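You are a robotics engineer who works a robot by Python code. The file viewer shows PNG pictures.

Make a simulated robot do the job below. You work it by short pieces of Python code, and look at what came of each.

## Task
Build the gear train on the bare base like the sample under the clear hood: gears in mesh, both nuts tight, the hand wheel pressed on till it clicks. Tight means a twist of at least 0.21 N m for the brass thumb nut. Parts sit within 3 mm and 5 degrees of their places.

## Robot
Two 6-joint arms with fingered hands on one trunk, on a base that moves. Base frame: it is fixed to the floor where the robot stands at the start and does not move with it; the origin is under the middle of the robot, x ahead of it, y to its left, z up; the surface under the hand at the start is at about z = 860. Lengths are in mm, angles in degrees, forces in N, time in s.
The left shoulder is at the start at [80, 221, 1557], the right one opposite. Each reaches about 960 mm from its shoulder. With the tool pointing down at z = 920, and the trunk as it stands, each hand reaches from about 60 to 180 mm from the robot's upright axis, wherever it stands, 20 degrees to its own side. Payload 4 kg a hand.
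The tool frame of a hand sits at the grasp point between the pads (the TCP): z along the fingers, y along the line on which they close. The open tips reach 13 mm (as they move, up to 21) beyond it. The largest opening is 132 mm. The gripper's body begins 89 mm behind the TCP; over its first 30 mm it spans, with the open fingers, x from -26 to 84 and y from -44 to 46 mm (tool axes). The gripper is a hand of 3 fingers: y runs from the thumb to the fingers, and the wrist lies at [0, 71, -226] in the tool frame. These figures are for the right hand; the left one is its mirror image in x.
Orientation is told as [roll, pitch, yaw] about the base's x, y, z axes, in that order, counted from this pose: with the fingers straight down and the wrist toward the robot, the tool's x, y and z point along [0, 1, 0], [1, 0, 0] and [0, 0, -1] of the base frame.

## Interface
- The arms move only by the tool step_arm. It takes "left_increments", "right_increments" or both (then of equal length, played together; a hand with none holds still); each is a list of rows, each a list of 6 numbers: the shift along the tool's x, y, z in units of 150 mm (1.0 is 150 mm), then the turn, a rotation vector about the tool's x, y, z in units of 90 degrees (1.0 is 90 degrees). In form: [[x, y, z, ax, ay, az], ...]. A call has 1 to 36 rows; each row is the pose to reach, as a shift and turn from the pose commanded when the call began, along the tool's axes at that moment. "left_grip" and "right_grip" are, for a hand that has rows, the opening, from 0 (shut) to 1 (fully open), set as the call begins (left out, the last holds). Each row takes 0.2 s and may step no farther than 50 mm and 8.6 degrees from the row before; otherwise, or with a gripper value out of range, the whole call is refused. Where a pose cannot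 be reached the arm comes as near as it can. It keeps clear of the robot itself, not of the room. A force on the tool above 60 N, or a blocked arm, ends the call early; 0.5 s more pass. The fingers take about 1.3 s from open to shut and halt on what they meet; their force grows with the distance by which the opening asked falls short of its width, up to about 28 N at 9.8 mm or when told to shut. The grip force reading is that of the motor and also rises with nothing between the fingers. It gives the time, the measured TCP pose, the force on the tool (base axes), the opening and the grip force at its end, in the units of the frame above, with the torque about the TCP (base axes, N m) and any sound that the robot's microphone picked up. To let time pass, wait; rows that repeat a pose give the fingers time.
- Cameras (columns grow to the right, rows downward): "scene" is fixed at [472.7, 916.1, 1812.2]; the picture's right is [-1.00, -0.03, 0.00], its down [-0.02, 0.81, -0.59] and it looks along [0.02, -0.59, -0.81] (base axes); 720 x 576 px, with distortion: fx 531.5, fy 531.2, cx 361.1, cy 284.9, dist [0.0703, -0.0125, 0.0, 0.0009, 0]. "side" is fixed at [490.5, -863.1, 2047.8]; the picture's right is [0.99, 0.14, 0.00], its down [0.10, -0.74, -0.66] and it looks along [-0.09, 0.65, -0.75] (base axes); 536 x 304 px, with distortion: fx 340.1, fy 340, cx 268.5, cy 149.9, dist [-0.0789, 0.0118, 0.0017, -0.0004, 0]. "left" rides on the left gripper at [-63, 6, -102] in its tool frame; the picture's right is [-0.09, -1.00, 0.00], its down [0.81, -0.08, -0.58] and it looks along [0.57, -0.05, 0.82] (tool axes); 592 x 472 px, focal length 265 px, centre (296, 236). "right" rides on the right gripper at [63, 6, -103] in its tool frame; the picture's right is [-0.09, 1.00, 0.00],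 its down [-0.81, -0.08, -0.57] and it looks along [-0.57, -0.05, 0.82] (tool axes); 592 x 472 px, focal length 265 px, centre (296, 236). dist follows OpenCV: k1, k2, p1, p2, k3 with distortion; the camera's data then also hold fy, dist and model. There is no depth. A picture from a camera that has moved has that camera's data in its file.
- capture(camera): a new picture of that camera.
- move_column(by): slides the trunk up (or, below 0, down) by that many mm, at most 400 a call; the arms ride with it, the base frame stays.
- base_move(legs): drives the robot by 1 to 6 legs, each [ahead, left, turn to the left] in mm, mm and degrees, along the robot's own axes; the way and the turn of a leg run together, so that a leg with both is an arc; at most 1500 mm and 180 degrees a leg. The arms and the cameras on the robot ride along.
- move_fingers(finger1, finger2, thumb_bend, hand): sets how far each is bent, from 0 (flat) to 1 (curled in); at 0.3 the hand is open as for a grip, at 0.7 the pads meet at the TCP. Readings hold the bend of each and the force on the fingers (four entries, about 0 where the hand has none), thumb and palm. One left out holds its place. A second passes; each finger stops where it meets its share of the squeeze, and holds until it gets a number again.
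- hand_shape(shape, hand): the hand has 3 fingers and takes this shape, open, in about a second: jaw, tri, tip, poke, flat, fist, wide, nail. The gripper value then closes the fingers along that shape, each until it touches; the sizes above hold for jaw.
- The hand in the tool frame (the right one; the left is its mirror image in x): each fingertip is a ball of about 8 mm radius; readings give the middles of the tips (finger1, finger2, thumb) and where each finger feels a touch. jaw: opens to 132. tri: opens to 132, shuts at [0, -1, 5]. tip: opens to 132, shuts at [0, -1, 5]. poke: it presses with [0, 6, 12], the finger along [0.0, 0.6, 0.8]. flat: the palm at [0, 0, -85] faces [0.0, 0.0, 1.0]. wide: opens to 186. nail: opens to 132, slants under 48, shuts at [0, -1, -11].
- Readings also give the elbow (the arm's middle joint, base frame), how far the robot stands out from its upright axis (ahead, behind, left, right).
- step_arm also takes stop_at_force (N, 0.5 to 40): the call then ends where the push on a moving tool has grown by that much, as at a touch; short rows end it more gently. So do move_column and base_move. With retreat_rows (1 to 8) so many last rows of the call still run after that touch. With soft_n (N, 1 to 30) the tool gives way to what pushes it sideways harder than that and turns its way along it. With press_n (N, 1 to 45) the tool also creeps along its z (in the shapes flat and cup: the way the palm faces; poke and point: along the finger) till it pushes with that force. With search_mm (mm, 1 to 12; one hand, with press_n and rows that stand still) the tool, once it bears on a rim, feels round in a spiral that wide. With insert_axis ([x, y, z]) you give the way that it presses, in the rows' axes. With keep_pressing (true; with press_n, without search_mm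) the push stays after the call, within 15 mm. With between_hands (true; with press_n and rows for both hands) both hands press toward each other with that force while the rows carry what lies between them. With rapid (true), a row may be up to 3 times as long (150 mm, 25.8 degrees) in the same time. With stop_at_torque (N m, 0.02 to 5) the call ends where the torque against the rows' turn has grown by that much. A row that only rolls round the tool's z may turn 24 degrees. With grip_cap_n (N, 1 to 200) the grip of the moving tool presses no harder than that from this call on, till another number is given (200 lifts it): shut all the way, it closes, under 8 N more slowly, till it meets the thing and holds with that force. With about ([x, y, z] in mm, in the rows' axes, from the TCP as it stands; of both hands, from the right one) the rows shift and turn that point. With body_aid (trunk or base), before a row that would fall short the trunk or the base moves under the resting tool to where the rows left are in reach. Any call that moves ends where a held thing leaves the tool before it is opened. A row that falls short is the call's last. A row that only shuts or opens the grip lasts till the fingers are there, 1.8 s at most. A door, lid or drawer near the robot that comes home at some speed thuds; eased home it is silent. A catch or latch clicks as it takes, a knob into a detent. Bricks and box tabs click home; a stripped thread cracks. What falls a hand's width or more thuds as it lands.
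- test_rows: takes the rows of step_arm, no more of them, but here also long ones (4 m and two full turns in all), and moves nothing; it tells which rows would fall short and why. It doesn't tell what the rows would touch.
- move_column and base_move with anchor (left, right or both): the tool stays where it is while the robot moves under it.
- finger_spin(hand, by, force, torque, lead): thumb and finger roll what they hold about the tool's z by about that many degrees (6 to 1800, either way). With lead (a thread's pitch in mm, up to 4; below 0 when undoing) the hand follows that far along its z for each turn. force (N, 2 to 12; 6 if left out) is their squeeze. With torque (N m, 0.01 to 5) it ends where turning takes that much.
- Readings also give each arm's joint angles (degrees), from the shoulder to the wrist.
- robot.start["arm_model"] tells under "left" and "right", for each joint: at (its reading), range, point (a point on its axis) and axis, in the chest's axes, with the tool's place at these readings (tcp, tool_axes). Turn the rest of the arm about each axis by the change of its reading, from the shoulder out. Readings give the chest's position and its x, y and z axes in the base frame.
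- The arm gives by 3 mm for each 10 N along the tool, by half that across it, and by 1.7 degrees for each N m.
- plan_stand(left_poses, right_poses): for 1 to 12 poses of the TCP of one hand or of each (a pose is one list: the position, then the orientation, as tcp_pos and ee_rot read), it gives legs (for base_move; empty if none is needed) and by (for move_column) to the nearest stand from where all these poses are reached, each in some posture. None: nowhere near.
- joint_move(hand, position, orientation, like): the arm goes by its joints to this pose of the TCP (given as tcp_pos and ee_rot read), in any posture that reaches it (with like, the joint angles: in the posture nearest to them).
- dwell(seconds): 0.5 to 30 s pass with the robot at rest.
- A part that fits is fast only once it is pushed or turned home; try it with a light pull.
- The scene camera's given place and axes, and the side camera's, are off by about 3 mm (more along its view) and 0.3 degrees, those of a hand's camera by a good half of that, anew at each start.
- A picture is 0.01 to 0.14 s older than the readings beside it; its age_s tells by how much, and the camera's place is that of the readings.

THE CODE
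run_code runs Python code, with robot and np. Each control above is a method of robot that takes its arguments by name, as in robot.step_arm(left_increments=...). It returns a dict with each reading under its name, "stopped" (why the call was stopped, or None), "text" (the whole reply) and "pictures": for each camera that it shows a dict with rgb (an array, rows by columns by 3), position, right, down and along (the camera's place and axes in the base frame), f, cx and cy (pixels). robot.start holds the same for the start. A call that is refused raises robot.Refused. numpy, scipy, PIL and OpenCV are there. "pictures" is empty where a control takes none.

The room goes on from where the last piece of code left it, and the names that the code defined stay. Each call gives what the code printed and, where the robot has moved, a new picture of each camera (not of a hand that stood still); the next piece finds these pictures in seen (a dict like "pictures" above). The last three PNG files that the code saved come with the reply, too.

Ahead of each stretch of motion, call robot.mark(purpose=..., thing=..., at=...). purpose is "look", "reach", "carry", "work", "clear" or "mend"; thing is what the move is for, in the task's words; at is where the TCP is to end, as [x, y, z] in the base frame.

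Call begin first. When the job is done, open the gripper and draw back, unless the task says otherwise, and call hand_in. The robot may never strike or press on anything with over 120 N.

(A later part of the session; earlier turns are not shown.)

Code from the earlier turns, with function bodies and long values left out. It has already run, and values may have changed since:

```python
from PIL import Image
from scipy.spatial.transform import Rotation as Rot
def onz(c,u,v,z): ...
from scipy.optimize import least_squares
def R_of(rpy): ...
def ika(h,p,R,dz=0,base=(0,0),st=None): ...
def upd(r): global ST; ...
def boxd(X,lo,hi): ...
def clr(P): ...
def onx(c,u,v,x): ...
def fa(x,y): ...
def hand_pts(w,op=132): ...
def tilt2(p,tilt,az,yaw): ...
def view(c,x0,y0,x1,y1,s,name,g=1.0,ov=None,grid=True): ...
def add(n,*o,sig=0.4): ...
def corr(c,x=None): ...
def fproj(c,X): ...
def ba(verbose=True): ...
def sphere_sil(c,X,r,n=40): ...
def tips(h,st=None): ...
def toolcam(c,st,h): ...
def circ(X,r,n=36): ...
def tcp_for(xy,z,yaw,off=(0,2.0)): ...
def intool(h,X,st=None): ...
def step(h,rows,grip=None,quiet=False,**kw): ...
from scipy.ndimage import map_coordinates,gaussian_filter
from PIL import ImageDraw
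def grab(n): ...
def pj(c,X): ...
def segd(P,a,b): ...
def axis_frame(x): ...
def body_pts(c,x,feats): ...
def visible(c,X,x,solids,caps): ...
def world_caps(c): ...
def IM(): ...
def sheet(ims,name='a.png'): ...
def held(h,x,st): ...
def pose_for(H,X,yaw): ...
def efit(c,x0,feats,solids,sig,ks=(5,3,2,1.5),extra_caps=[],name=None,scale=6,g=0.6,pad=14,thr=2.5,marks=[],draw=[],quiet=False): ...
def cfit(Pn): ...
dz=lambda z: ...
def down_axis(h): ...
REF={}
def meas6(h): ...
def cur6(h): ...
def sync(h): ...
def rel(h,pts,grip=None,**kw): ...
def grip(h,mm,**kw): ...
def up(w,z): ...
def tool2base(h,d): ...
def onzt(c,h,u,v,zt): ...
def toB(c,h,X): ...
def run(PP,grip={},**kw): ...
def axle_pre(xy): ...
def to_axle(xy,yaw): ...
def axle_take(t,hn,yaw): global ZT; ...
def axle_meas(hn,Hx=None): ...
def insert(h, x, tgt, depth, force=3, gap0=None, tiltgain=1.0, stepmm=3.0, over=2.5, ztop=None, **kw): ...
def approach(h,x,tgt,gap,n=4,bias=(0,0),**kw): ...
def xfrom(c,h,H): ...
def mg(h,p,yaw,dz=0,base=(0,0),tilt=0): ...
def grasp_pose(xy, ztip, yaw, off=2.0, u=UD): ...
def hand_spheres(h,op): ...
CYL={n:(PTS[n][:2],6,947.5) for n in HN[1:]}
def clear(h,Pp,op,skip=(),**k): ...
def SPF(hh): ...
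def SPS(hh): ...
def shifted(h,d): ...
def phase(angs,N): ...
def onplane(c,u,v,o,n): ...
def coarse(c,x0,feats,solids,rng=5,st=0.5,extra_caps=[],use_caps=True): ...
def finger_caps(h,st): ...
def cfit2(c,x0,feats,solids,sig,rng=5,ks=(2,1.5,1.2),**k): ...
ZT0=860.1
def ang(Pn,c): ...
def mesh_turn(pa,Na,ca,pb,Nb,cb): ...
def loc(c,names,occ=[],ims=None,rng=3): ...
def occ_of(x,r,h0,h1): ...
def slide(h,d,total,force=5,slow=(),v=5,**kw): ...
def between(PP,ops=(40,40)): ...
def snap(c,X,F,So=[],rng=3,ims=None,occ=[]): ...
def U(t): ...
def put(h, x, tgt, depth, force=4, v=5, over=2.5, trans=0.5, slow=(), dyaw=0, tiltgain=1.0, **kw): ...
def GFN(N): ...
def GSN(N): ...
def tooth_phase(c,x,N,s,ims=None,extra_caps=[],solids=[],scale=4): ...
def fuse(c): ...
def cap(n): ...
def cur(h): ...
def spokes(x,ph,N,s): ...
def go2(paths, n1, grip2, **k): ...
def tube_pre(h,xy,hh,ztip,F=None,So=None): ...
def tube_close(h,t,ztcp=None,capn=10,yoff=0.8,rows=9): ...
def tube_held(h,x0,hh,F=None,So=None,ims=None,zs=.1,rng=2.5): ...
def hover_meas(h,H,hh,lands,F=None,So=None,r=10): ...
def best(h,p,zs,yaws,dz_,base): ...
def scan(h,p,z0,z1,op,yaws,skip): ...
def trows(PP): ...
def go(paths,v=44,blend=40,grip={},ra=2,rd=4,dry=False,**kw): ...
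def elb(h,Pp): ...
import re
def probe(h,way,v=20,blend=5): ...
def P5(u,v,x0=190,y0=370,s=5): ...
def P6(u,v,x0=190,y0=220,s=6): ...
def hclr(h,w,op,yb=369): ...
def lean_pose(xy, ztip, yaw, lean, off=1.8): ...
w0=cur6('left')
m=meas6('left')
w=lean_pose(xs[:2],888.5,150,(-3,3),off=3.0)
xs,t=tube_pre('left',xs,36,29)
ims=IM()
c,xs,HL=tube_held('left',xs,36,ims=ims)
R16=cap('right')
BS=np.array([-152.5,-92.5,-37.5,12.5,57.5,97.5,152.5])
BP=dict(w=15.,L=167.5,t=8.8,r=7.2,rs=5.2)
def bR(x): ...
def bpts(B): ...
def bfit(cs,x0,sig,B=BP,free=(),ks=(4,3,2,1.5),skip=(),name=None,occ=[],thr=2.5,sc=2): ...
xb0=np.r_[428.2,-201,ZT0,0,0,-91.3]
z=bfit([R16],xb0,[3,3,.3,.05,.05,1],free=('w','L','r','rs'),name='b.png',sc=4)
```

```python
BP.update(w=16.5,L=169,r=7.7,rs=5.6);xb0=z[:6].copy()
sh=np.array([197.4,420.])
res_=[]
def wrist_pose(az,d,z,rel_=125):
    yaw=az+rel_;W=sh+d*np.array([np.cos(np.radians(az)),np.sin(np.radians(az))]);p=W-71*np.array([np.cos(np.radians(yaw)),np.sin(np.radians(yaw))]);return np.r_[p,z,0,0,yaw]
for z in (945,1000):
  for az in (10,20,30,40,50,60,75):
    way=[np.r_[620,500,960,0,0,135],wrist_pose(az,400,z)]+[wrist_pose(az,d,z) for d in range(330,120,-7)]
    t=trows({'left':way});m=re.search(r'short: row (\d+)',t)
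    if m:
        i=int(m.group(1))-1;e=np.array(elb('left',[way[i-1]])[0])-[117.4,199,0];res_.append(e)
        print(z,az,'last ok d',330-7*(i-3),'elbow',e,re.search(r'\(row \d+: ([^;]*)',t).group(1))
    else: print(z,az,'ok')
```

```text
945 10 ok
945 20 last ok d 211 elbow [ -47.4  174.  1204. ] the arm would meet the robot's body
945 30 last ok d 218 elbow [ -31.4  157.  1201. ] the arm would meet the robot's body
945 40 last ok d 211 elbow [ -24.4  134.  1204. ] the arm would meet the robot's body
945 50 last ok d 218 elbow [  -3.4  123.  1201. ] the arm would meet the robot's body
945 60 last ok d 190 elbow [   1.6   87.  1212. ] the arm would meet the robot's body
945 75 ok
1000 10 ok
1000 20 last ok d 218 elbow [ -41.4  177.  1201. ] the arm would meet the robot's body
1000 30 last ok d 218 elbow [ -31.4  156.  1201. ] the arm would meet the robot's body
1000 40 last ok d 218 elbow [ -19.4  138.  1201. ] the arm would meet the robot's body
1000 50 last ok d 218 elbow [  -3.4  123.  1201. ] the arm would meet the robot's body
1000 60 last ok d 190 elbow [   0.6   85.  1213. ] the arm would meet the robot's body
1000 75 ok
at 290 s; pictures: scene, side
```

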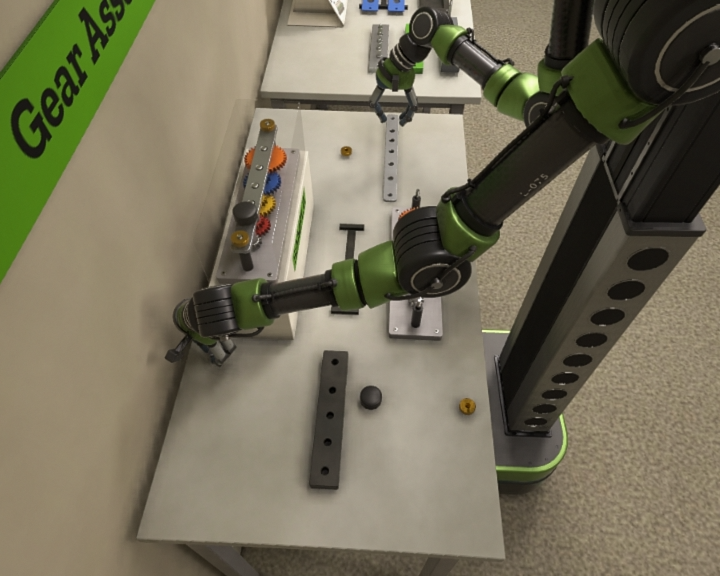

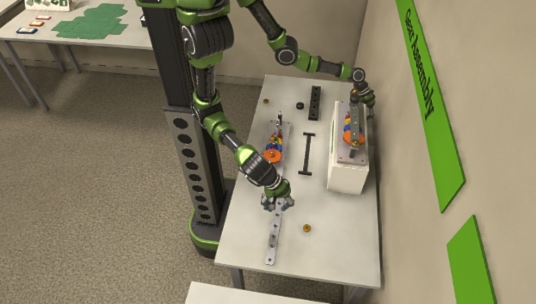

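```python
def wd(h,w,base):
    s=np.array([base[0]+80,base[1]+(221 if h=='left' else -221)]);W=(w[:3]+R_of(w[3:])@[0,71,-226])[:2]-s;return int(np.linalg.norm(W)),int(np.degrees(np.arctan2(W[1],W[0])))
def ev(h,p,yaw,base,dzz=0):
    w=np.r_[p,0,0,yaw];s=ika(h,w[:3],R_of(w[3:]),dz=dzz,base=(base[0]-117.4,base[1]-199));return (int(s[0][1]) if s else None,wd(h,w,base))
CYL['h3s']=(np.array([374.7,146.8]),10,938.5)
for y in (150,160,170,180):
    REF_=REF['left'].copy();a=np.r_[376.8,241.8,935,0,0,y];REF['left']=a+dz(40);print(y,end=' ');clear('left',[a],28,skip=('h1',),base=(-72,-296));REF['left']=REF_
for base in [(45,-97),(25,-97),(10,-97),(25,-60),(45,-60),(0,-60)]:
    print(base,'grey',[ev('left',[376.8,241.8,z],165,base) for z in(935,1000)],'bridge',[ev('right',[375.3,184,z],-1.1,base) for z in(945,985,1000)])
```

```text
150 left clearance {'h0': 10.5, 'h0s': 7.5, 'h2s': 22.4}
160 left clearance {'h0': 14.8, 'h0s': 11.8}
170 left clearance {'h0': 19.2, 'h0s': 16.2}
180 left clearance {'h0': 23.6, 'h0s': 20.6, 'h2s': 22.5}
(45, -97) grey [(32, (228, 36)), (22, (228, 36))] bridge [(15, (594, 57)), (9, (594, 57)), (6, (594, 57))]
(25, -97) grey [(34, (244, 33)), (23, (244, 33))] bridge [(6, (605, 55)), (10, (605, 55)), (7, (605, 55))]
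(10, -97) grey [(36, (257, 31)), (25, (257, 31))] bridge [(None, (614, 54)), (11, (614, 54)), (8, (614, 54))]
(25, -60) grey [(32, (226, 26)), (21, (226, 26))] bridge [(11, (575, 53)), (4, (575, 53)), (2, (575, 53))]
(45, -60) grey [(30, (208, 28)), (19, (208, 28))] bridge [(10, (564, 55)), (4, (564, 55)), (1, (564, 55))]
(0, -60) grey [(35, (248, 23)), (24, (248, 23))] bridge [(13, (590, 51)), (5, (590, 51)), (3, (590, 51))]
at 290 s; pictures: none, as the robot has not moved
```

```python
S=cap('scene');view(S,250,0,500,130,5,'s.png',1.0);Sc=corr(S)
for q in [(265,93),(478,95),(258,109),(464,115),(380,70),(448,70),(380,25),(412,70)]: print(q,onz(Sc,*q,ZT0).round(0))
D=cap('side');view(D,160,200,440,304,4,'d.png',1.0);Dc=corr(D)
for q in [(191,282),(400,296)]: print(q,onz(Dc,*q,ZT0).round(0))
```

```text
(265, 93) [ 802. -469.  860.]
(478, 95) [ 171. -476.  860.]
(258, 109) [ 812. -392.  860.]
(464, 115) [ 219. -381.  860.]
(380, 70) [ 461. -597.  860.]
(448, 70) [ 251. -601.  860.]
(380, 25) [ 464. -855.  860.]
(412, 70) [ 362. -599.  860.]
(191, 282) [ 163. -472.  860.]
(400, 296) [ 888. -425.  860.]
at 290 s; pictures: s.png, d.png
```

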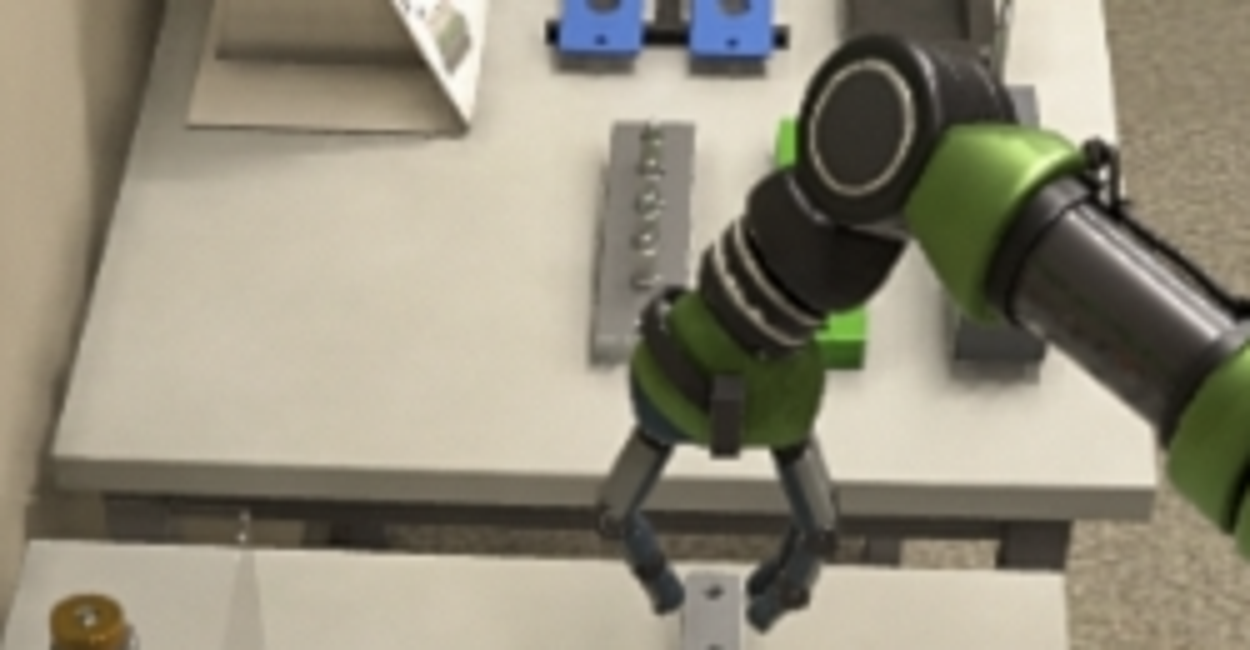

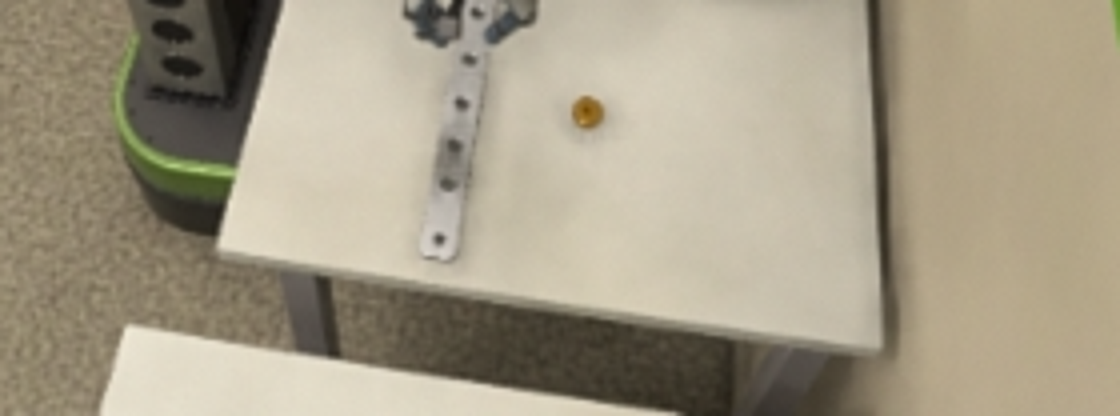

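```python
robot.mark(purpose='reach',thing='bridge',at=[428.8,-202.3,868])
r=upd(robot.hand_shape(shape='nail',hand='right'));print(r['right_fingertips'],r['right_grip_width'],r['right_tcp_pos'],r['left_grip_width'],r['left_grasp_force'])
wl=np.r_[376.8+84.4,241.8+296+4,1008,0,0,165.]
w0=cur6('left')
wayL=[w0+dz(14),np.r_[750,460,935,w0[3:]],np.r_[620,530,985,0,0,158],wl]
wr=np.r_[428.8,-202.3,897,0,0,-181.35]
PP=go({'left':wayL,'right':[wr]},dry=True,blend=20,ra=4,rd=4);print([hclr('left',w,14) for w in PP['left'][:6]]);print(np.round(PP['left'],0));print(wd('left',wl,(117.4,199)))
```

```text
[[12.1, 71.9, 6.3], [-12.6, 71.7, 6.8], [-0.2, -73.3, 5.2]] 131.8 [429.9, -201.5, 982.3] 13.7 7.5
left 13 margins [34, 40, 42, 41, 38, 37, 36, 36, 33, 28, 25, 23, 22]
right 13 margins [26, 26, 27, 29, 30, 32, 34, 35, 37, 38, 40, 40, 41]
test: every row is in reach
left fingertips at the last pose, as now bent (base frame): [[450.0, 556.0, 1003.0], [444.0, 533.0, 1003.0], [474.0, 537.0, 1005.0]]
right fingertips at the last pose, as now bent (base frame): [[357.0, -213.0, 891.0], [358.0, -189.0, 891.0], [503.0, -204.0, 892.0]]
[{'hood': 16, 'wall': 21, 'arm': 39, 'm': 34}, {'hood': 24, 'wall': 28, 'arm': 47, 'm': 40}, {'hood': 42, 'wall': 42, 'arm': 65, 'm': 42}, {'hood': 62, 'wall': 65, 'arm': 82, 'm': 41}, {'hood': 79, 'wall': 100, 'arm': 100, 'm': 38}, {'hood': 97, 'wall': 134, 'arm': 122, 'm': 37}]
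[[ 782.  420.  901.    1.    4.  150.]
 [ 775.  429.  914.    1.    4.  150.]
 [ 761.  447.  926.    1.    4.  150.]
 [ 737.  467.  940.    1.    4.  151.]
 [ 701.  486.  954.    1.    3.  153.]
 [ 665.  506.  968.    0.    1.  155.]
 [ 629.  525.  981.    0.    0.  157.]
 [ 588.  532.  990.    0.    0.  159.]
 [ 546.  536.  996.    0.    0.  161.]
 [ 512.  538. 1001.    0.    0.  163.]
 [ 487.  540. 1004.    0.    0.  164.]
 [ 470.  541. 1007.    0.    0.  165.]
 [ 461.  542. 1008.    0.    0.  165.]]
(240, 35)
at 291 s; pictures: scene, right, side
```

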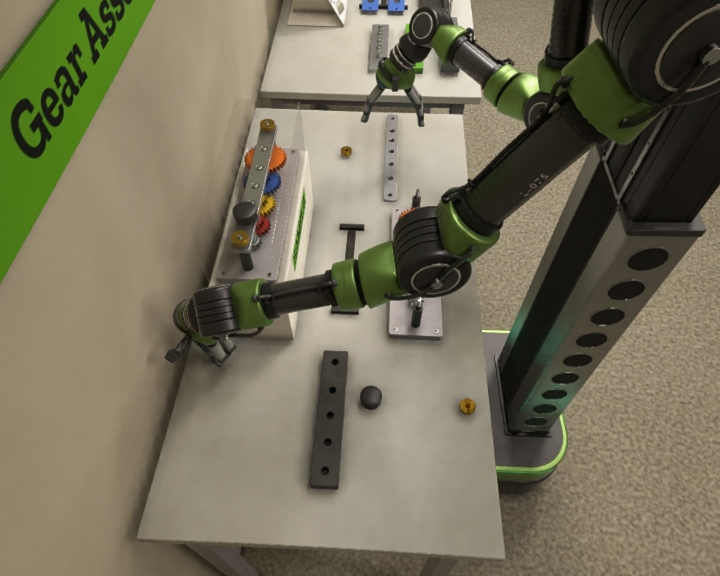

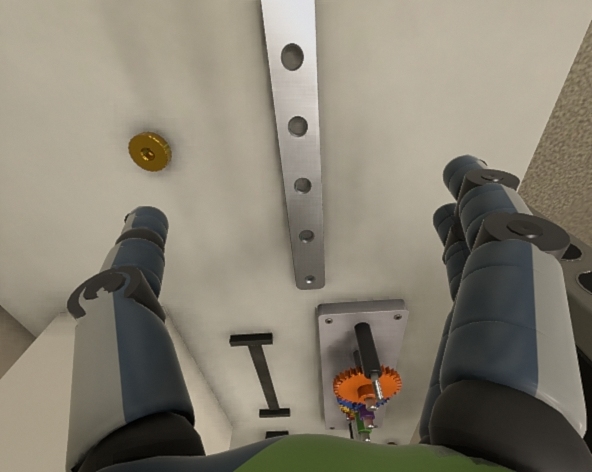

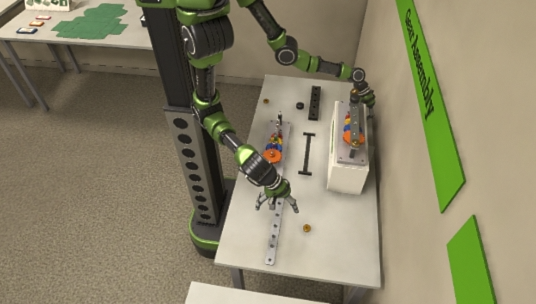

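```python
wl[2]=1012;wayL[-1]=wl
r=go({'left':wayL,'right':[wr]},blend=20,ra=4,rd=4,grip={'right':45})
R17=cap('right');z=bfit([R17],xb0,[3,3,.5,.05,.05,1],name='b.png',sc=3)
print(intool('right',z[:3],R17['st']),R17['st']['right_ee_rot'],R17['st']['right_tcp_pos'])
c=cap('left');xs=efit(c,xfrom(c,'left',HL),SPF(36),SPS(36),[2,2,.3,3,3],ks=(3,2,1.5));HL=held('left',xs,c['st']);print(HL[0],np.round(HL[1],3).tolist())
```

```text
left 13 margins [34, 40, 42, 41, 38, 37, 36, 36, 33, 28, 24, 22, 21]
right 13 margins [26, 26, 27, 29, 30, 32, 34, 35, 37, 38, 40, 40, 41]
test: every row is in reach
left fingertips at the last pose, as now bent (base frame): [[450.0, 556.0, 1007.0], [444.0, 533.0, 1007.0], [474.0, 537.0, 1009.0]]
right fingertips at the last pose, as now bent (base frame): [[357.0, -213.0, 891.0], [358.0, -189.0, 891.0], [503.0, -204.0, 892.0]]
t 294.0 stopped: None | sound: None
left [461.7, 540.8, 1012.4] [-0.2, 0.2, 164.8] F [-0.9, -0.5, -0.5] T [0.02, -0.02, 0.02] w 12.9 g 11.3 ff [4.7, 4.6, 0.0, 0.0, 8.4, 0.0]
right [429.0, -202.1, 897.0] [0.0, -0.1, 178.8] F [-0.2, 0.0, 0.1] T [-0.03, 0.0, -0.03] w 45.1 g 0.1 ff [0.0, 0.0, 0.0, 0.1, 0.0, 0.1]
  err [ 0.5 -1.   0.4 -0.2  0.2 -0.2] tips [[-12.4, 13.9, 5.3], [13.0, 13.2, 3.8], [0.4, -12.5, 4.1]] meanF None
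  err [ 0.2  0.2  0.   0.  -0.1  0.1] tips [[12.3, 31.0, -11.3], [-12.3, 30.5, -10.2], [-0.1, -31.3, -12.1]] meanF None
  bridge [427.56, -202.29, 860.1, -0.0, 0.01, -91.32] n 337 med res 0.32
[-0.1  1.3 36.6] [ -0.1  -0.1 178.9] [ 428.9 -202.5  896.7]
  fit [456.63, 543.09, 979.43, 0.81, -2.88] n 112 med res px 0.33
[-0.6  5.  32.7] [0.042, -0.03, -0.999]
at 294 s; pictures: scene, right, left, side, b.png
```

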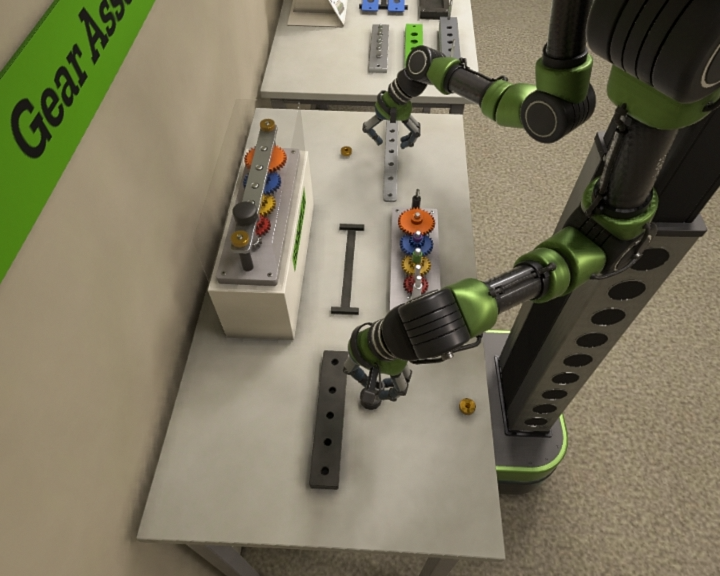

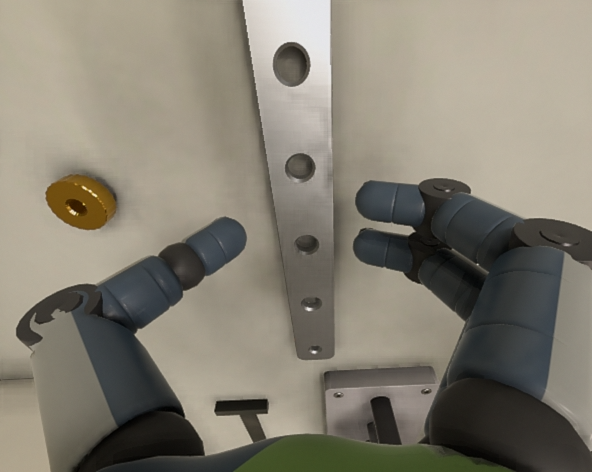

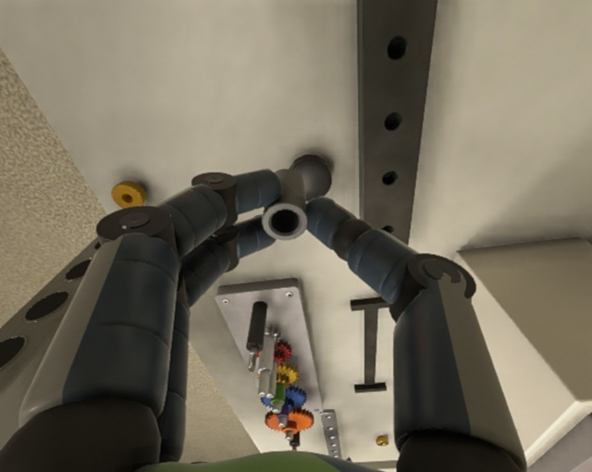

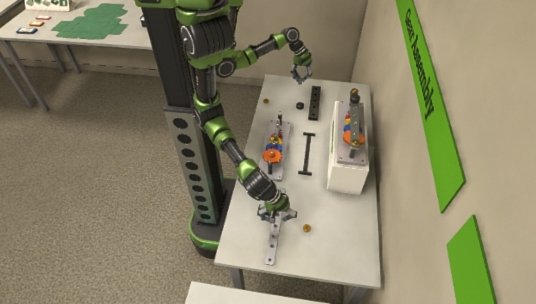

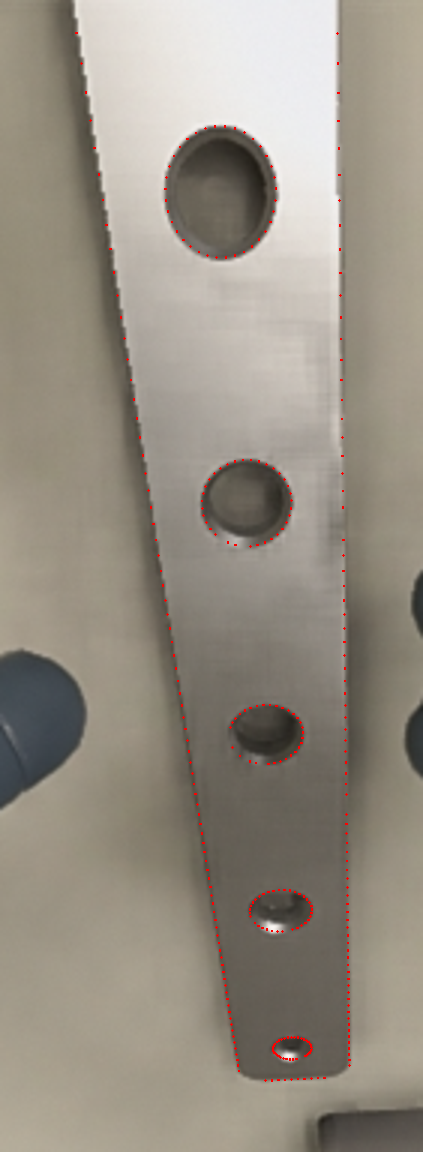

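```python
sync('right');w0=cur6('right');w=shifted('right',[0,1.5,0]);w[2]=863.5;w[3:]=[0,0,-181.3];print(w0,w)
r=run({'right':[w0+(w-w0)*k for k in (0.35,0.7,0.92,1)]})
w=cur6('right')
r=run({'right':[w]*5},press_n=3);print(r['text'][-600:])
```

```text
[ 428.9 -202.5  896.7   -0.1   -0.1 -181.1] [ 427.4 -202.5  863.5    0.     0.  -181.3]
t 295.1 stopped: None | sound: None
right [428.4, -202.4, 864.6] [-0.1, -0.1, 178.8] F [0.3, 0.3, -0.2] T [-0.02, 0.0, -0.04] w 45.1 g 0.1 ff [0.0, 0.1, 0.0, 0.0, 0.0, 0.1]
  err [ 1.   0.1  1.1 -0.1 -0.1  0.1] tips [[12.3, 31.0, -11.3], [-12.3, 30.5, -10.2], [-0.1, -31.3, -12.1]] meanF None
t 296.6 stopped: None | sound: None
right [429.2, -202.0, 858.9] [0.0, -0.1, 178.9] F [0.1, 0.9, -0.2] T [0.0, -0.01, 0.0] w 45.1 g 0.0 ff [0.0, 0.0, 0.0, 0.1, 0.1, 0.0]
  err [ 1.4  0.4 -5.   0.  -0.1  0.2] tips [[12.3, 31.0, -11.3], [-12.3, 30.5, -10.2], [-0.1, -31.3, -12.1]] meanF [0.21, -0.01, -0.06]
orce: 0.0
right_shape: nail
right_bend: [0.6, 0.6, 0.48]
right_finger forces: [0.0, 0.0, 0.0, 0.1, 0.1, 0.0]
right_fingertips: [[12.3, 31.0, -11.3], [-12.3, 30.5, -10.2], [-0.1, -31.3, -12.1]]
right_joint angles: [47.9, -19.0, 0.0, 97.6, 35.2, -54.5, 118.5]
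right_elbow: [137.7, 43.6, 1187.4]
right joints allow a turn about the tool's z of: [30.0, -110.0]
trunk travel left (down, up): [-809.0, 31.0]
robot x, y, heading: [117.4, 199.0, 0.1]
stands out: [405.0, 290.0, 432.0, 490.0]
chest position: [117.1, 198.2, 1557.7]
chest axes: [[1.0, -0.0001, -0.0007], [0.0001, 1.0, 0.0], [0.0007, 0.0, 1.0]]
at 297 s; pictures: scene, right, side
```

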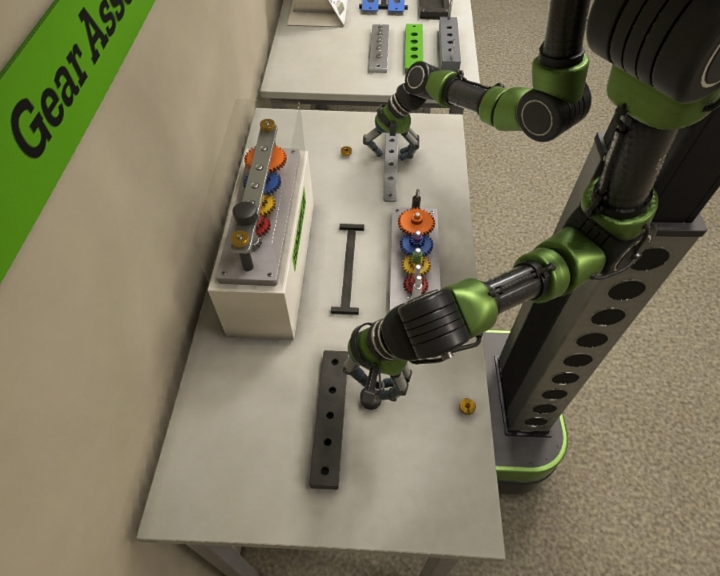

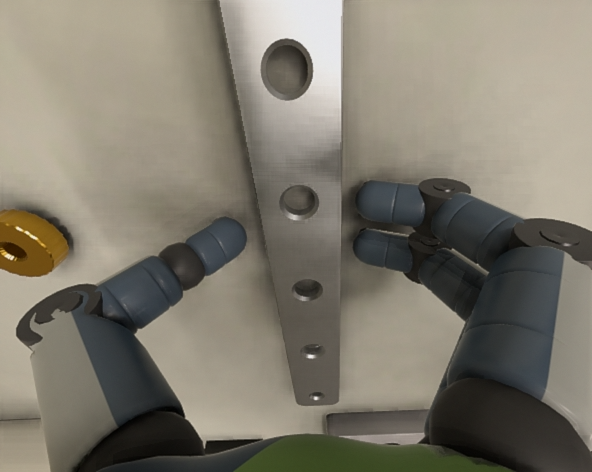

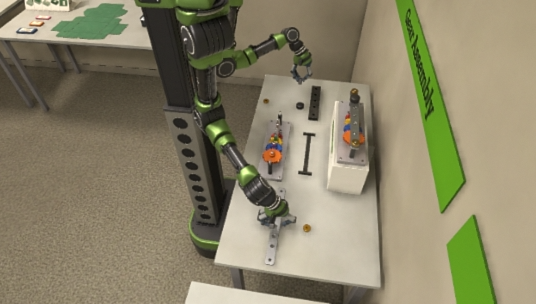

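```python
R18=cap('right');z=bfit([R18],z[:6],[3,3,2,.05,.05,1],free=('w','r'),name='b.png',sc=2);t=intool('right',z[:3],R18['st']);print(t)
w=shifted('right',[0,np.clip(t[1]+0.3,-2,2),0])
r=run({'right':[w]*5},press_n=3,keep_pressing=True)
```

```text
bridge [428.39, -201.55, 859.97, -0.0, 0.02, -91.36, 16.71, 7.9] n 340 med res 0.21
[-0.2  0.4 -1.4]
t 297.9 stopped: None | sound: None
right [428.9, -202.0, 858.7] [-0.1, 0.2, 178.5] F [0.0, 0.4, 5.2] T [0.02, -0.12, 0.03] w 44.5 g 0.0 ff [0.0, 0.0, 0.0, 0.0, 4.1, 0.1]
  err [ 0.4 -0.  -0.2 -0.1  0.3 -0.4] tips [[12.3, 31.0, -11.3], [-12.3, 30.5, -10.2], [-0.1, -31.3, -12.1]] meanF [0.76, 0.74, 3.62]
at 298 s; pictures: scene, side, b.png
```

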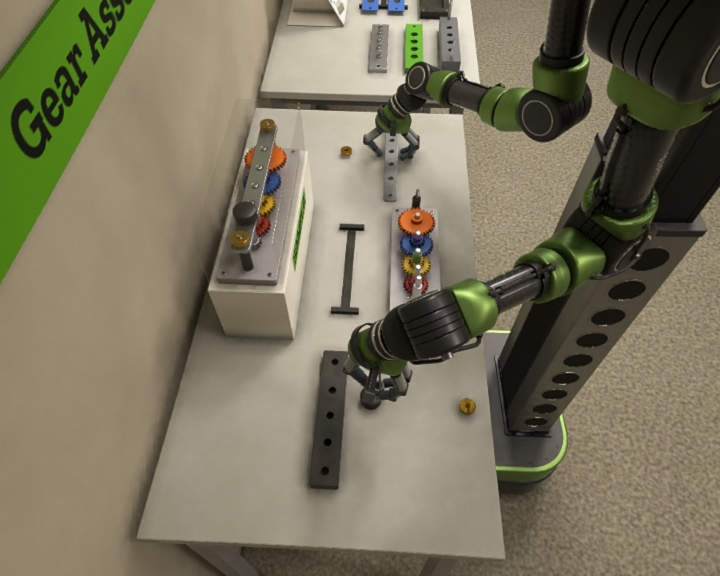

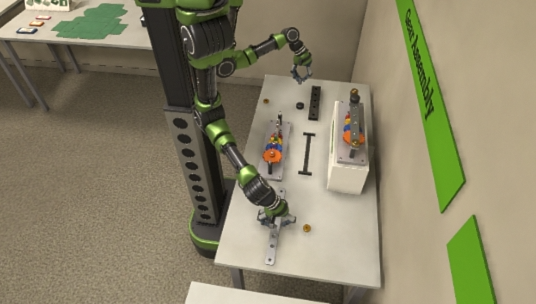

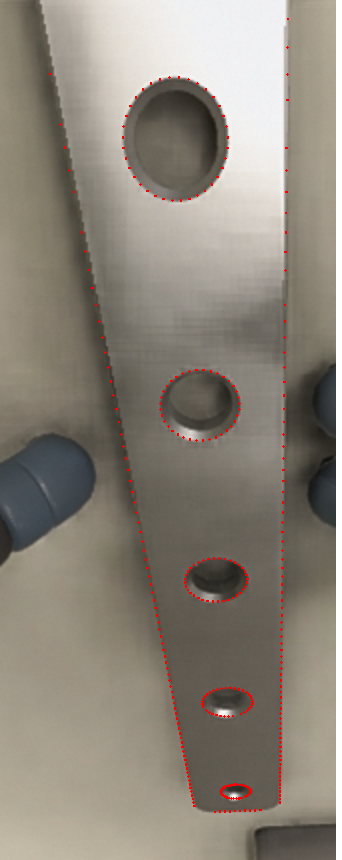

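```python
w=cur6('right')
r=run({'right':[w]*7},{'right':0},press_n=3,grip_cap_n=24);print(r.get('right_touch'))
R19=cap('right');z=bfit([R19],z[:6],[3,3,2,3,1,1],name='b.png',sc=2);t=intool('right',z[:3],R19['st']);print(t)
```

```text
t 300.5 stopped: None | sound: None
right [427.8, -202.2, 860.1] [-0.1, 0.0, 178.3] F [-1.3, -0.6, 3.8] T [0.0, -0.03, -0.04] w 28.4 g 23.9 ff [8.9, 9.4, 0.1, 0.0, 22.5, 0.0]
  err [-1.1 -0.2  1.4  0.  -0.2 -0.2] tips [[12.3, 20.8, -11.9], [-12.5, 20.4, -11.9], [0.1, -19.7, -16.1]] meanF [-0.69, 0.18, 4.35]
[[11.1, 15.6, -5.7], [-12.3, 16.7, -6.6], [-0.3, -17.4, -5.2]]
  bridge [428.67, -201.93, 860.55, -0.23, 0.1, -91.52] n 325 med res 0.38
[-0.3 -1.  -0.2]
at 301 s; pictures: scene, right, side, b.png
```

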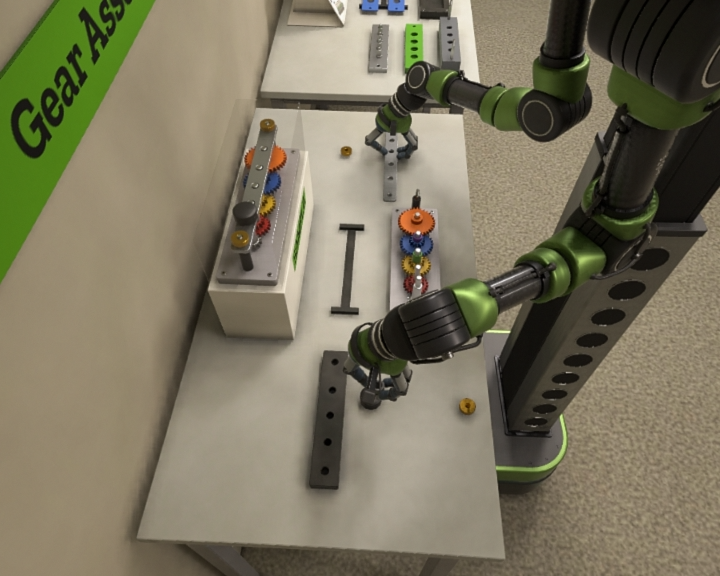

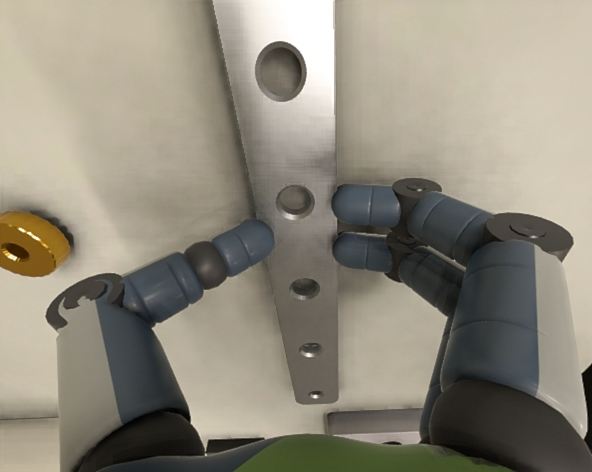

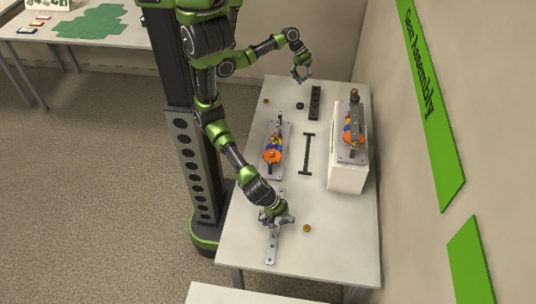

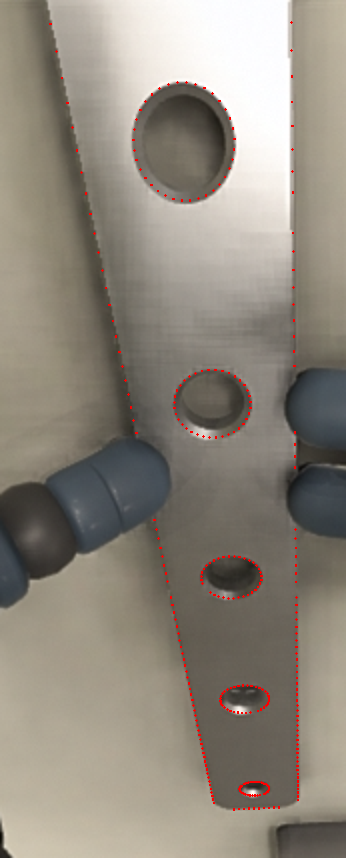

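```python
robot.mark(purpose='carry',thing='bridge',at=[375.3,184,938])
r=rel('right',[[0,0,2],[0,0,5],[0,0,9],[0,0,12],[0,0,12],[0,0,12]]);print(r.get('right_touch'))
R20=cap('right');z=bfit([R20],np.r_[toB(R20,'right',t),z[3:6]],[3,3,3,5,3,1],ks=(6,4,3,2,1.5),name='b.png',sc=2);t=intool('right',z[:3],R20['st']);print(t)
```

```text
t 301.8 stopped: None | sound: None
right [427.3, -201.7, 871.3] [-0.1, -0.2, 178.5] F [0.6, 0.2, -2.8] T [0.01, 0.01, -0.01] w 26.6 g 23.6 ff [8.5, 9.1, 0.1, 0.0, 19.8, 0.0]
  err [-0.5  0.5 -0.8  0.  -0.2  0.2] tips [[11.9, 20.2, -10.7], [-11.8, 20.8, -10.5], [0.1, -19.7, -16.1]] meanF [0.01, -0.22, -2.4]
[[11.2, 15.5, -5.7], [-12.4, 16.1, -4.8], [-1.2, -18.2, -4.3]]
  bridge [428.81, -200.89, 870.66, 0.44, 0.47, -91.37] n 324 med res 0.44
[-0.5 -1.5  0.4]
at 302 s; pictures: scene, right, side, b.png
```

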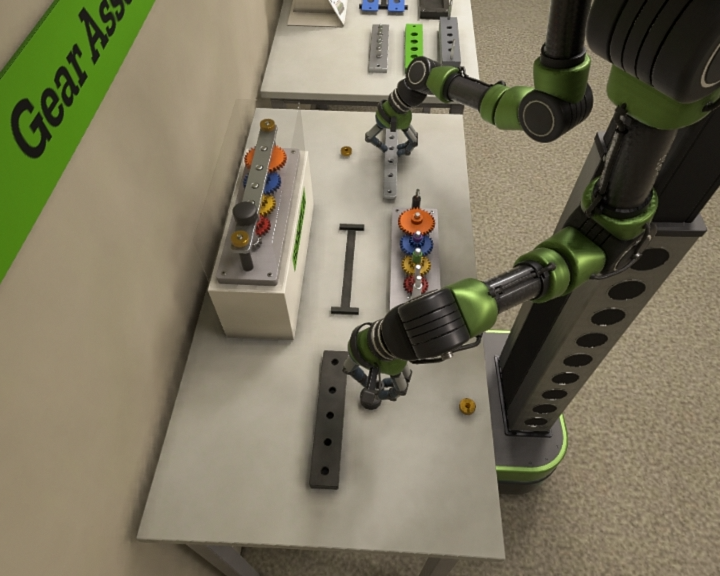

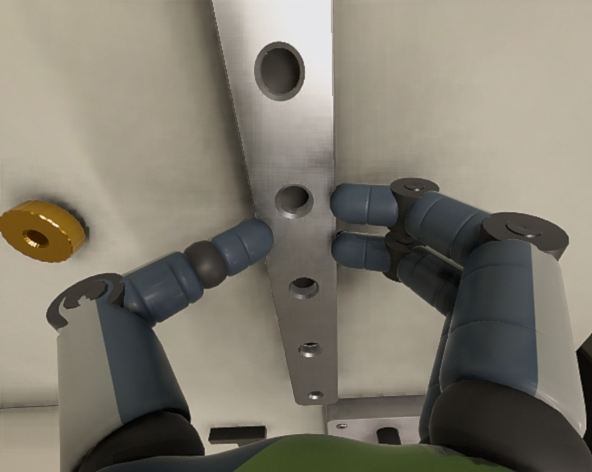

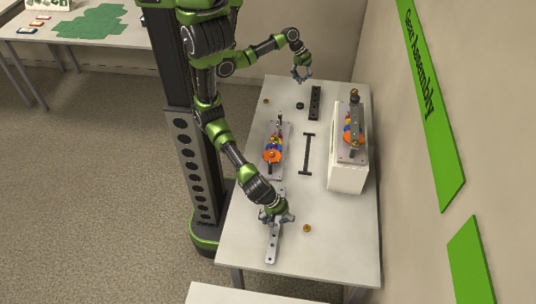

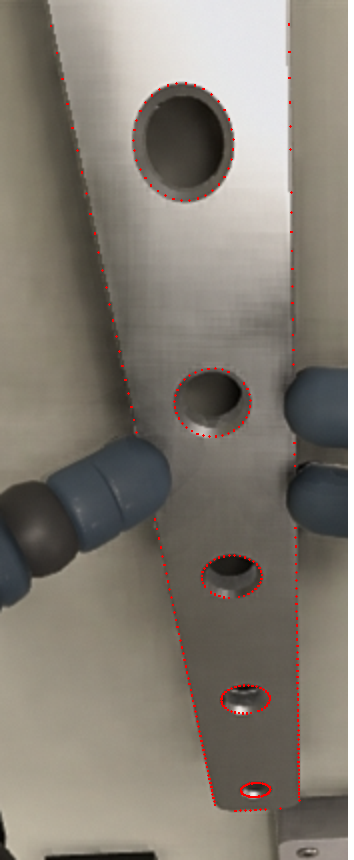

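```python
r=upd(robot.dwell(seconds=2));print(r['right_grip_width'],r['right_finger forces'],r['right_touch'],r.get('right_mean force'))
R21=cap('right');z=bfit([R21],z[:6],[3,3,3,5,3,1],ks=(3,2,1.5));t=intool('right',z[:3],R21['st']);print(np.round(t,2).tolist())
import cv2
def shiftpx(a,b,box):
    x0,y0,x1,y1=box;A=cv2.cvtColor(a['rgb'][y0:y1,x0:x1],cv2.COLOR_RGB2GRAY).astype(np.float32);B=cv2.cvtColor(b['rgb'][y0:y1,x0:x1],cv2.COLOR_RGB2GRAY).astype(np.float32)
    M=np.eye(2,3,dtype=np.float32);_,M=cv2.findTransformECC(A,B,M,cv2.MOTION_TRANSLATION,(3,100,1e-6),None,3);return np.round(M[:,2],2).tolist()
for a,b in((R19,R20),(R20,R21)): print([shiftpx(a,b,bx) for bx in((250,35,312,108),(272,180,320,222),(285,272,322,302))])
```

```text
26.6 [8.4, 9.2, 0.0, 0.1, 19.8, 0.0] [[11.5, 16.0, -4.6], [-12.1, 15.5, -5.2], [-0.9, -17.8, -4.4]] [-0.09, -0.03, -2.11]
  bridge [428.81, -200.84, 870.51, 0.54, 0.49, -91.43] n 325 med res 0.44
[-0.46, -1.53, 0.44]
[[-1.4700000286102295, 0.20999999344348907], [-1.7200000286102295, -1.2100000381469727], [-1.5, -1.7100000381469727]]
[[0.009999999776482582, -0.009999999776482582], [-0.009999999776482582, 0.009999999776482582], [-0.029999999329447746, 0.0]]
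at 304 s; pictures: scene, side
```

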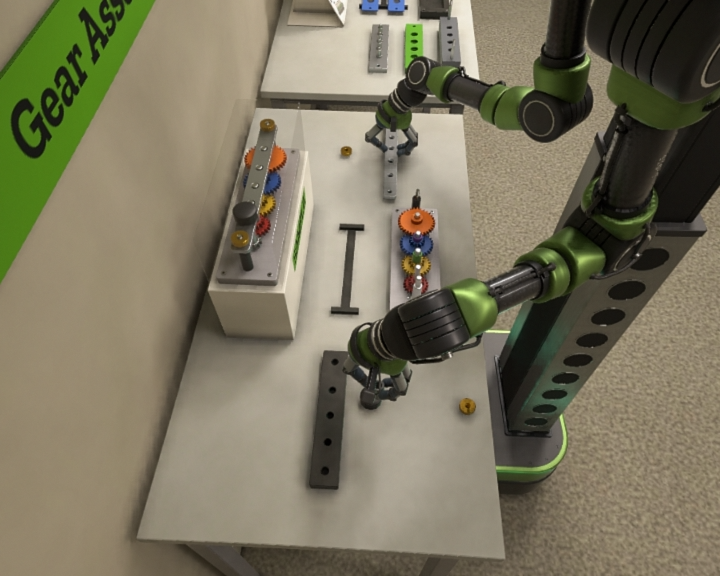

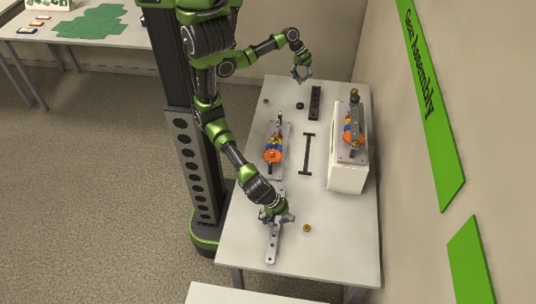

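```python
def bheld(z,c,h='right'):
    R=R_of(c['st'][h+'_ee_rot']);return intool(h,z[:3],c['st']),R.T@bR(z)
def bfrom(c,H,h='right'):
    R=R_of(c['st'][h+'_ee_rot'])@H[1];return np.r_[toB(c,h,H[0]),Rot.from_matrix(R).as_euler('ZYX',degrees=True)[::-1]]
HB=bheld(z,R21)
for base in [(33,-97),(38,-97),(42,-97)]:
    print(base,'grey',[ev('left',[376.8,241.8,z_],165,base) for z_ in(935,1000)],'bridge',[ev('right',[375.3,184,z_],-1.1,base) for z_ in(935,975,990)])
w0=cur6('right');wr=np.r_[465,-115,992,0,0,-140.]
way=[w0+dz(60),wr]
PP=go({'right':way},dry=True,blend=40,v=30,ra=3,rd=4);print(np.round(PP['right']))
```

```text
(33, -97) grey [(34, (238, 34)), (23, (238, 34))] bridge [(0, (601, 56)), (11, (601, 56)), (9, (601, 56))]
(38, -97) grey [(33, (233, 35)), (22, (233, 35))] bridge [(4, (598, 56)), (11, (598, 56)), (8, (598, 56))]
(42, -97) grey [(33, (230, 36)), (22, (230, 36))] bridge [(7, (596, 57)), (11, (596, 57)), (8, (596, 57))]
right 14 margins [44, 42, 38, 34, 32, 31, 30, 29, 28, 27, 27, 26, 26, 26]
test: every row is in reach
right fingertips at the last pose, as now bent (base frame): [[457.0, -137.0, 1002.0], [441.0, -119.0, 1002.0], [480.0, -102.0, 1006.0]]
[[ 428. -202.  879.   -0.   -0. -182.]
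 [ 428. -202.  892.   -0.   -0. -182.]
 [ 428. -201.  913.   -0.   -0. -181.]
 [ 431. -193.  936.   -0.   -0. -178.]
 [ 435. -184.  944.   -0.   -0. -173.]
 [ 440. -174.  951.   -0.   -0. -168.]
 [ 444. -164.  958.   -0.   -0. -163.]
 [ 448. -154.  965.   -0.   -0. -159.]
 [ 452. -144.  972.   -0.   -0. -154.]
 [ 457. -135.  978.   -0.   -0. -149.]
 [ 460. -127.  984.   -0.   -0. -146.]
 [ 462. -121.  988.   -0.   -0. -143.]
 [ 464. -117.  991.   -0.   -0. -141.]
 [ 465. -115.  992.    0.    0. -140.]]
at 304 s; pictures: scene, side
```

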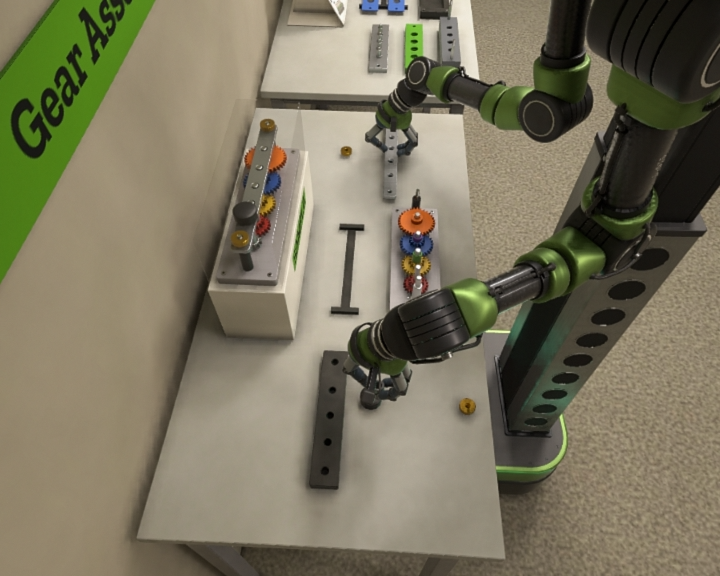

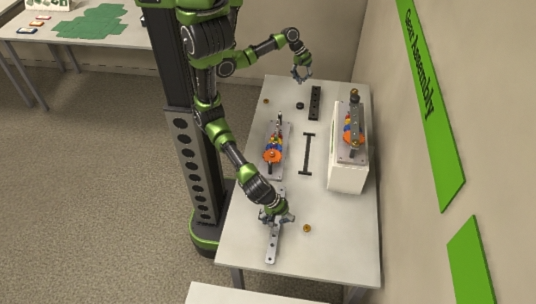

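```python
print([ev('left',[376.8,241.8,z_],165,(38,-90)) for z_ in(935,1000)],[ev('right',[375.3,184,z_],-1.1,(38,-90)) for z_ in(935,975,990)])
way=[w0+dz(90),wr]
r=go({'right':way},blend=50,v=30,ra=3,rd=4)
R22=cap('right');z=bfit([R22],bfrom(R22,HB),[3,3,3,5,3,1],ks=(4,3,2,1.5),name='b.png');HB2=bheld(z,R22);print(HB[0],HB2[0],np.degrees(Rot.from_matrix(HB2[1]@HB[1].T).as_rotvec()))
```

```text
[(33, (229, 34)), (22, (229, 34))] [(10, (592, 56)), (10, (592, 56)), (7, (592, 56))]
right 14 margins [44, 41, 37, 32, 29, 28, 27, 27, 27, 26, 26, 26, 26, 26]
test: every row is in reach
right fingertips at the last pose, as now bent (base frame): [[457.0, -137.0, 1002.0], [441.0, -119.0, 1002.0], [480.0, -102.0, 1006.0]]
t 307.0 stopped: None | sound: None
right [463.3, -114.7, 990.6] [-0.1, -0.1, -139.8] F [0.6, 0.6, -3.7] T [-0.03, 0.01, -0.02] w 26.0 g 24.0 ff [8.2, 10.3, 0.1, 0.0, 18.8, 0.0]
  err [-1.7  0.3 -1.4 -0.1 -0.1  0.2] tips [[12.3, 20.9, -9.9], [-11.8, 20.8, -10.5], [0.4, -18.8, -14.9]] meanF None
  bridge [464.3, -113.45, 989.95, 4.0, 0.9, -49.52] n 325 med res 0.33
[-0.5 -1.5  0.4] [-0.4 -1.4  1. ] [ 3.4 -0.5 -0.1]
at 307 s; pictures: scene, right, side, b.png
```

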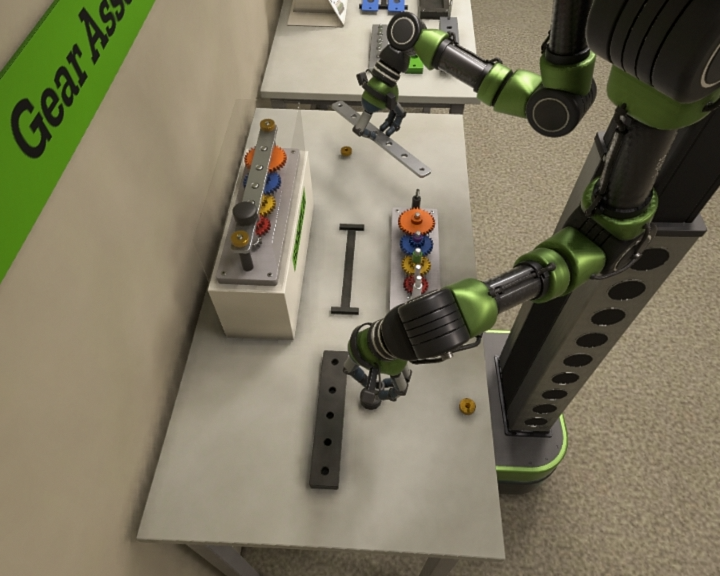

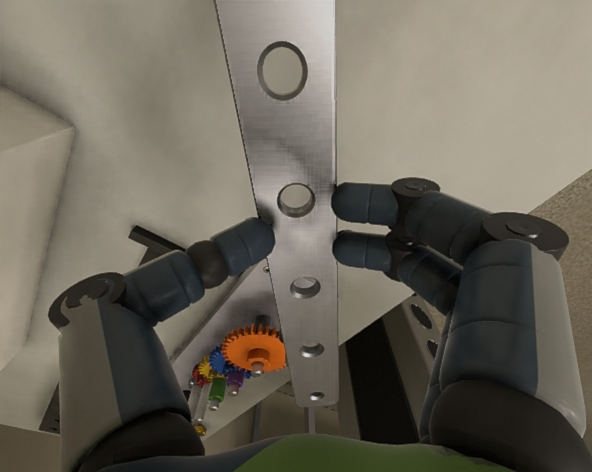

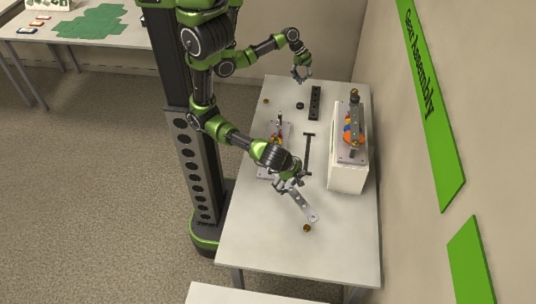

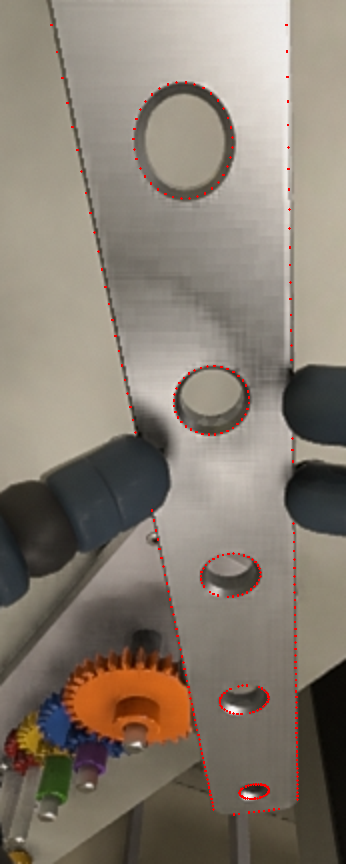

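```python
print(r['right_touch'],r['right_fingertips'],r['right_bend'])
print([shiftpx(R21,R22,bx) for bx in((250,35,312,108),(272,180,320,222),(285,272,322,302))])
ims=IM()
for c_ in (R19,R21,R22):
    ims.append(Image.fromarray((255*(c_['rgb'][170:290,240:380]/255.)**0.7).astype(np.uint8)).resize((560,480),Image.BICUBIC))
sheet(ims)
for c_ in (R18,R19,R21,R22):
    zz=bfit([c_],bfrom(c_,HB2),[3,3,3,10,3,1],B=dict(BP,w=16.7,r=7.9),ks=(4,3,2,1.5));H_=bheld(zz,c_);print(H_[0])
```

```text
[[10.9, 16.5, -4.5], [-12.2, 15.7, -4.0], [-0.6, -18.5, -5.7]] [[12.3, 20.9, -9.9], [-11.8, 20.8, -10.5], [0.4, -18.8, -14.9]] [0.67, 0.67, 0.48]
[[4.179999828338623, -1.8300000429153442], [3.190000057220459, 9.850000381469727], [8.149999618530273, 6.840000152587891]]
  bridge [428.38, -201.54, 859.92, -0.05, 0.05, -91.36] n 341 med res 0.22
[-0.2  0.4 -1.3]
  bridge [428.88, -201.73, 860.4, 0.32, 0.12, -91.48] n 321 med res 0.19
[-0.5 -1.2 -0. ]
  bridge [428.98, -200.7, 870.16, 0.9, 0.6, -91.39] n 314 med res 0.20
[-0.6 -1.7  0.8]
  bridge [464.14, -113.33, 989.51, 3.79, 1.02, -49.57] n 325 med res 0.22
[-0.6 -1.3  1.5]
at 307 s; pictures: a.png
```

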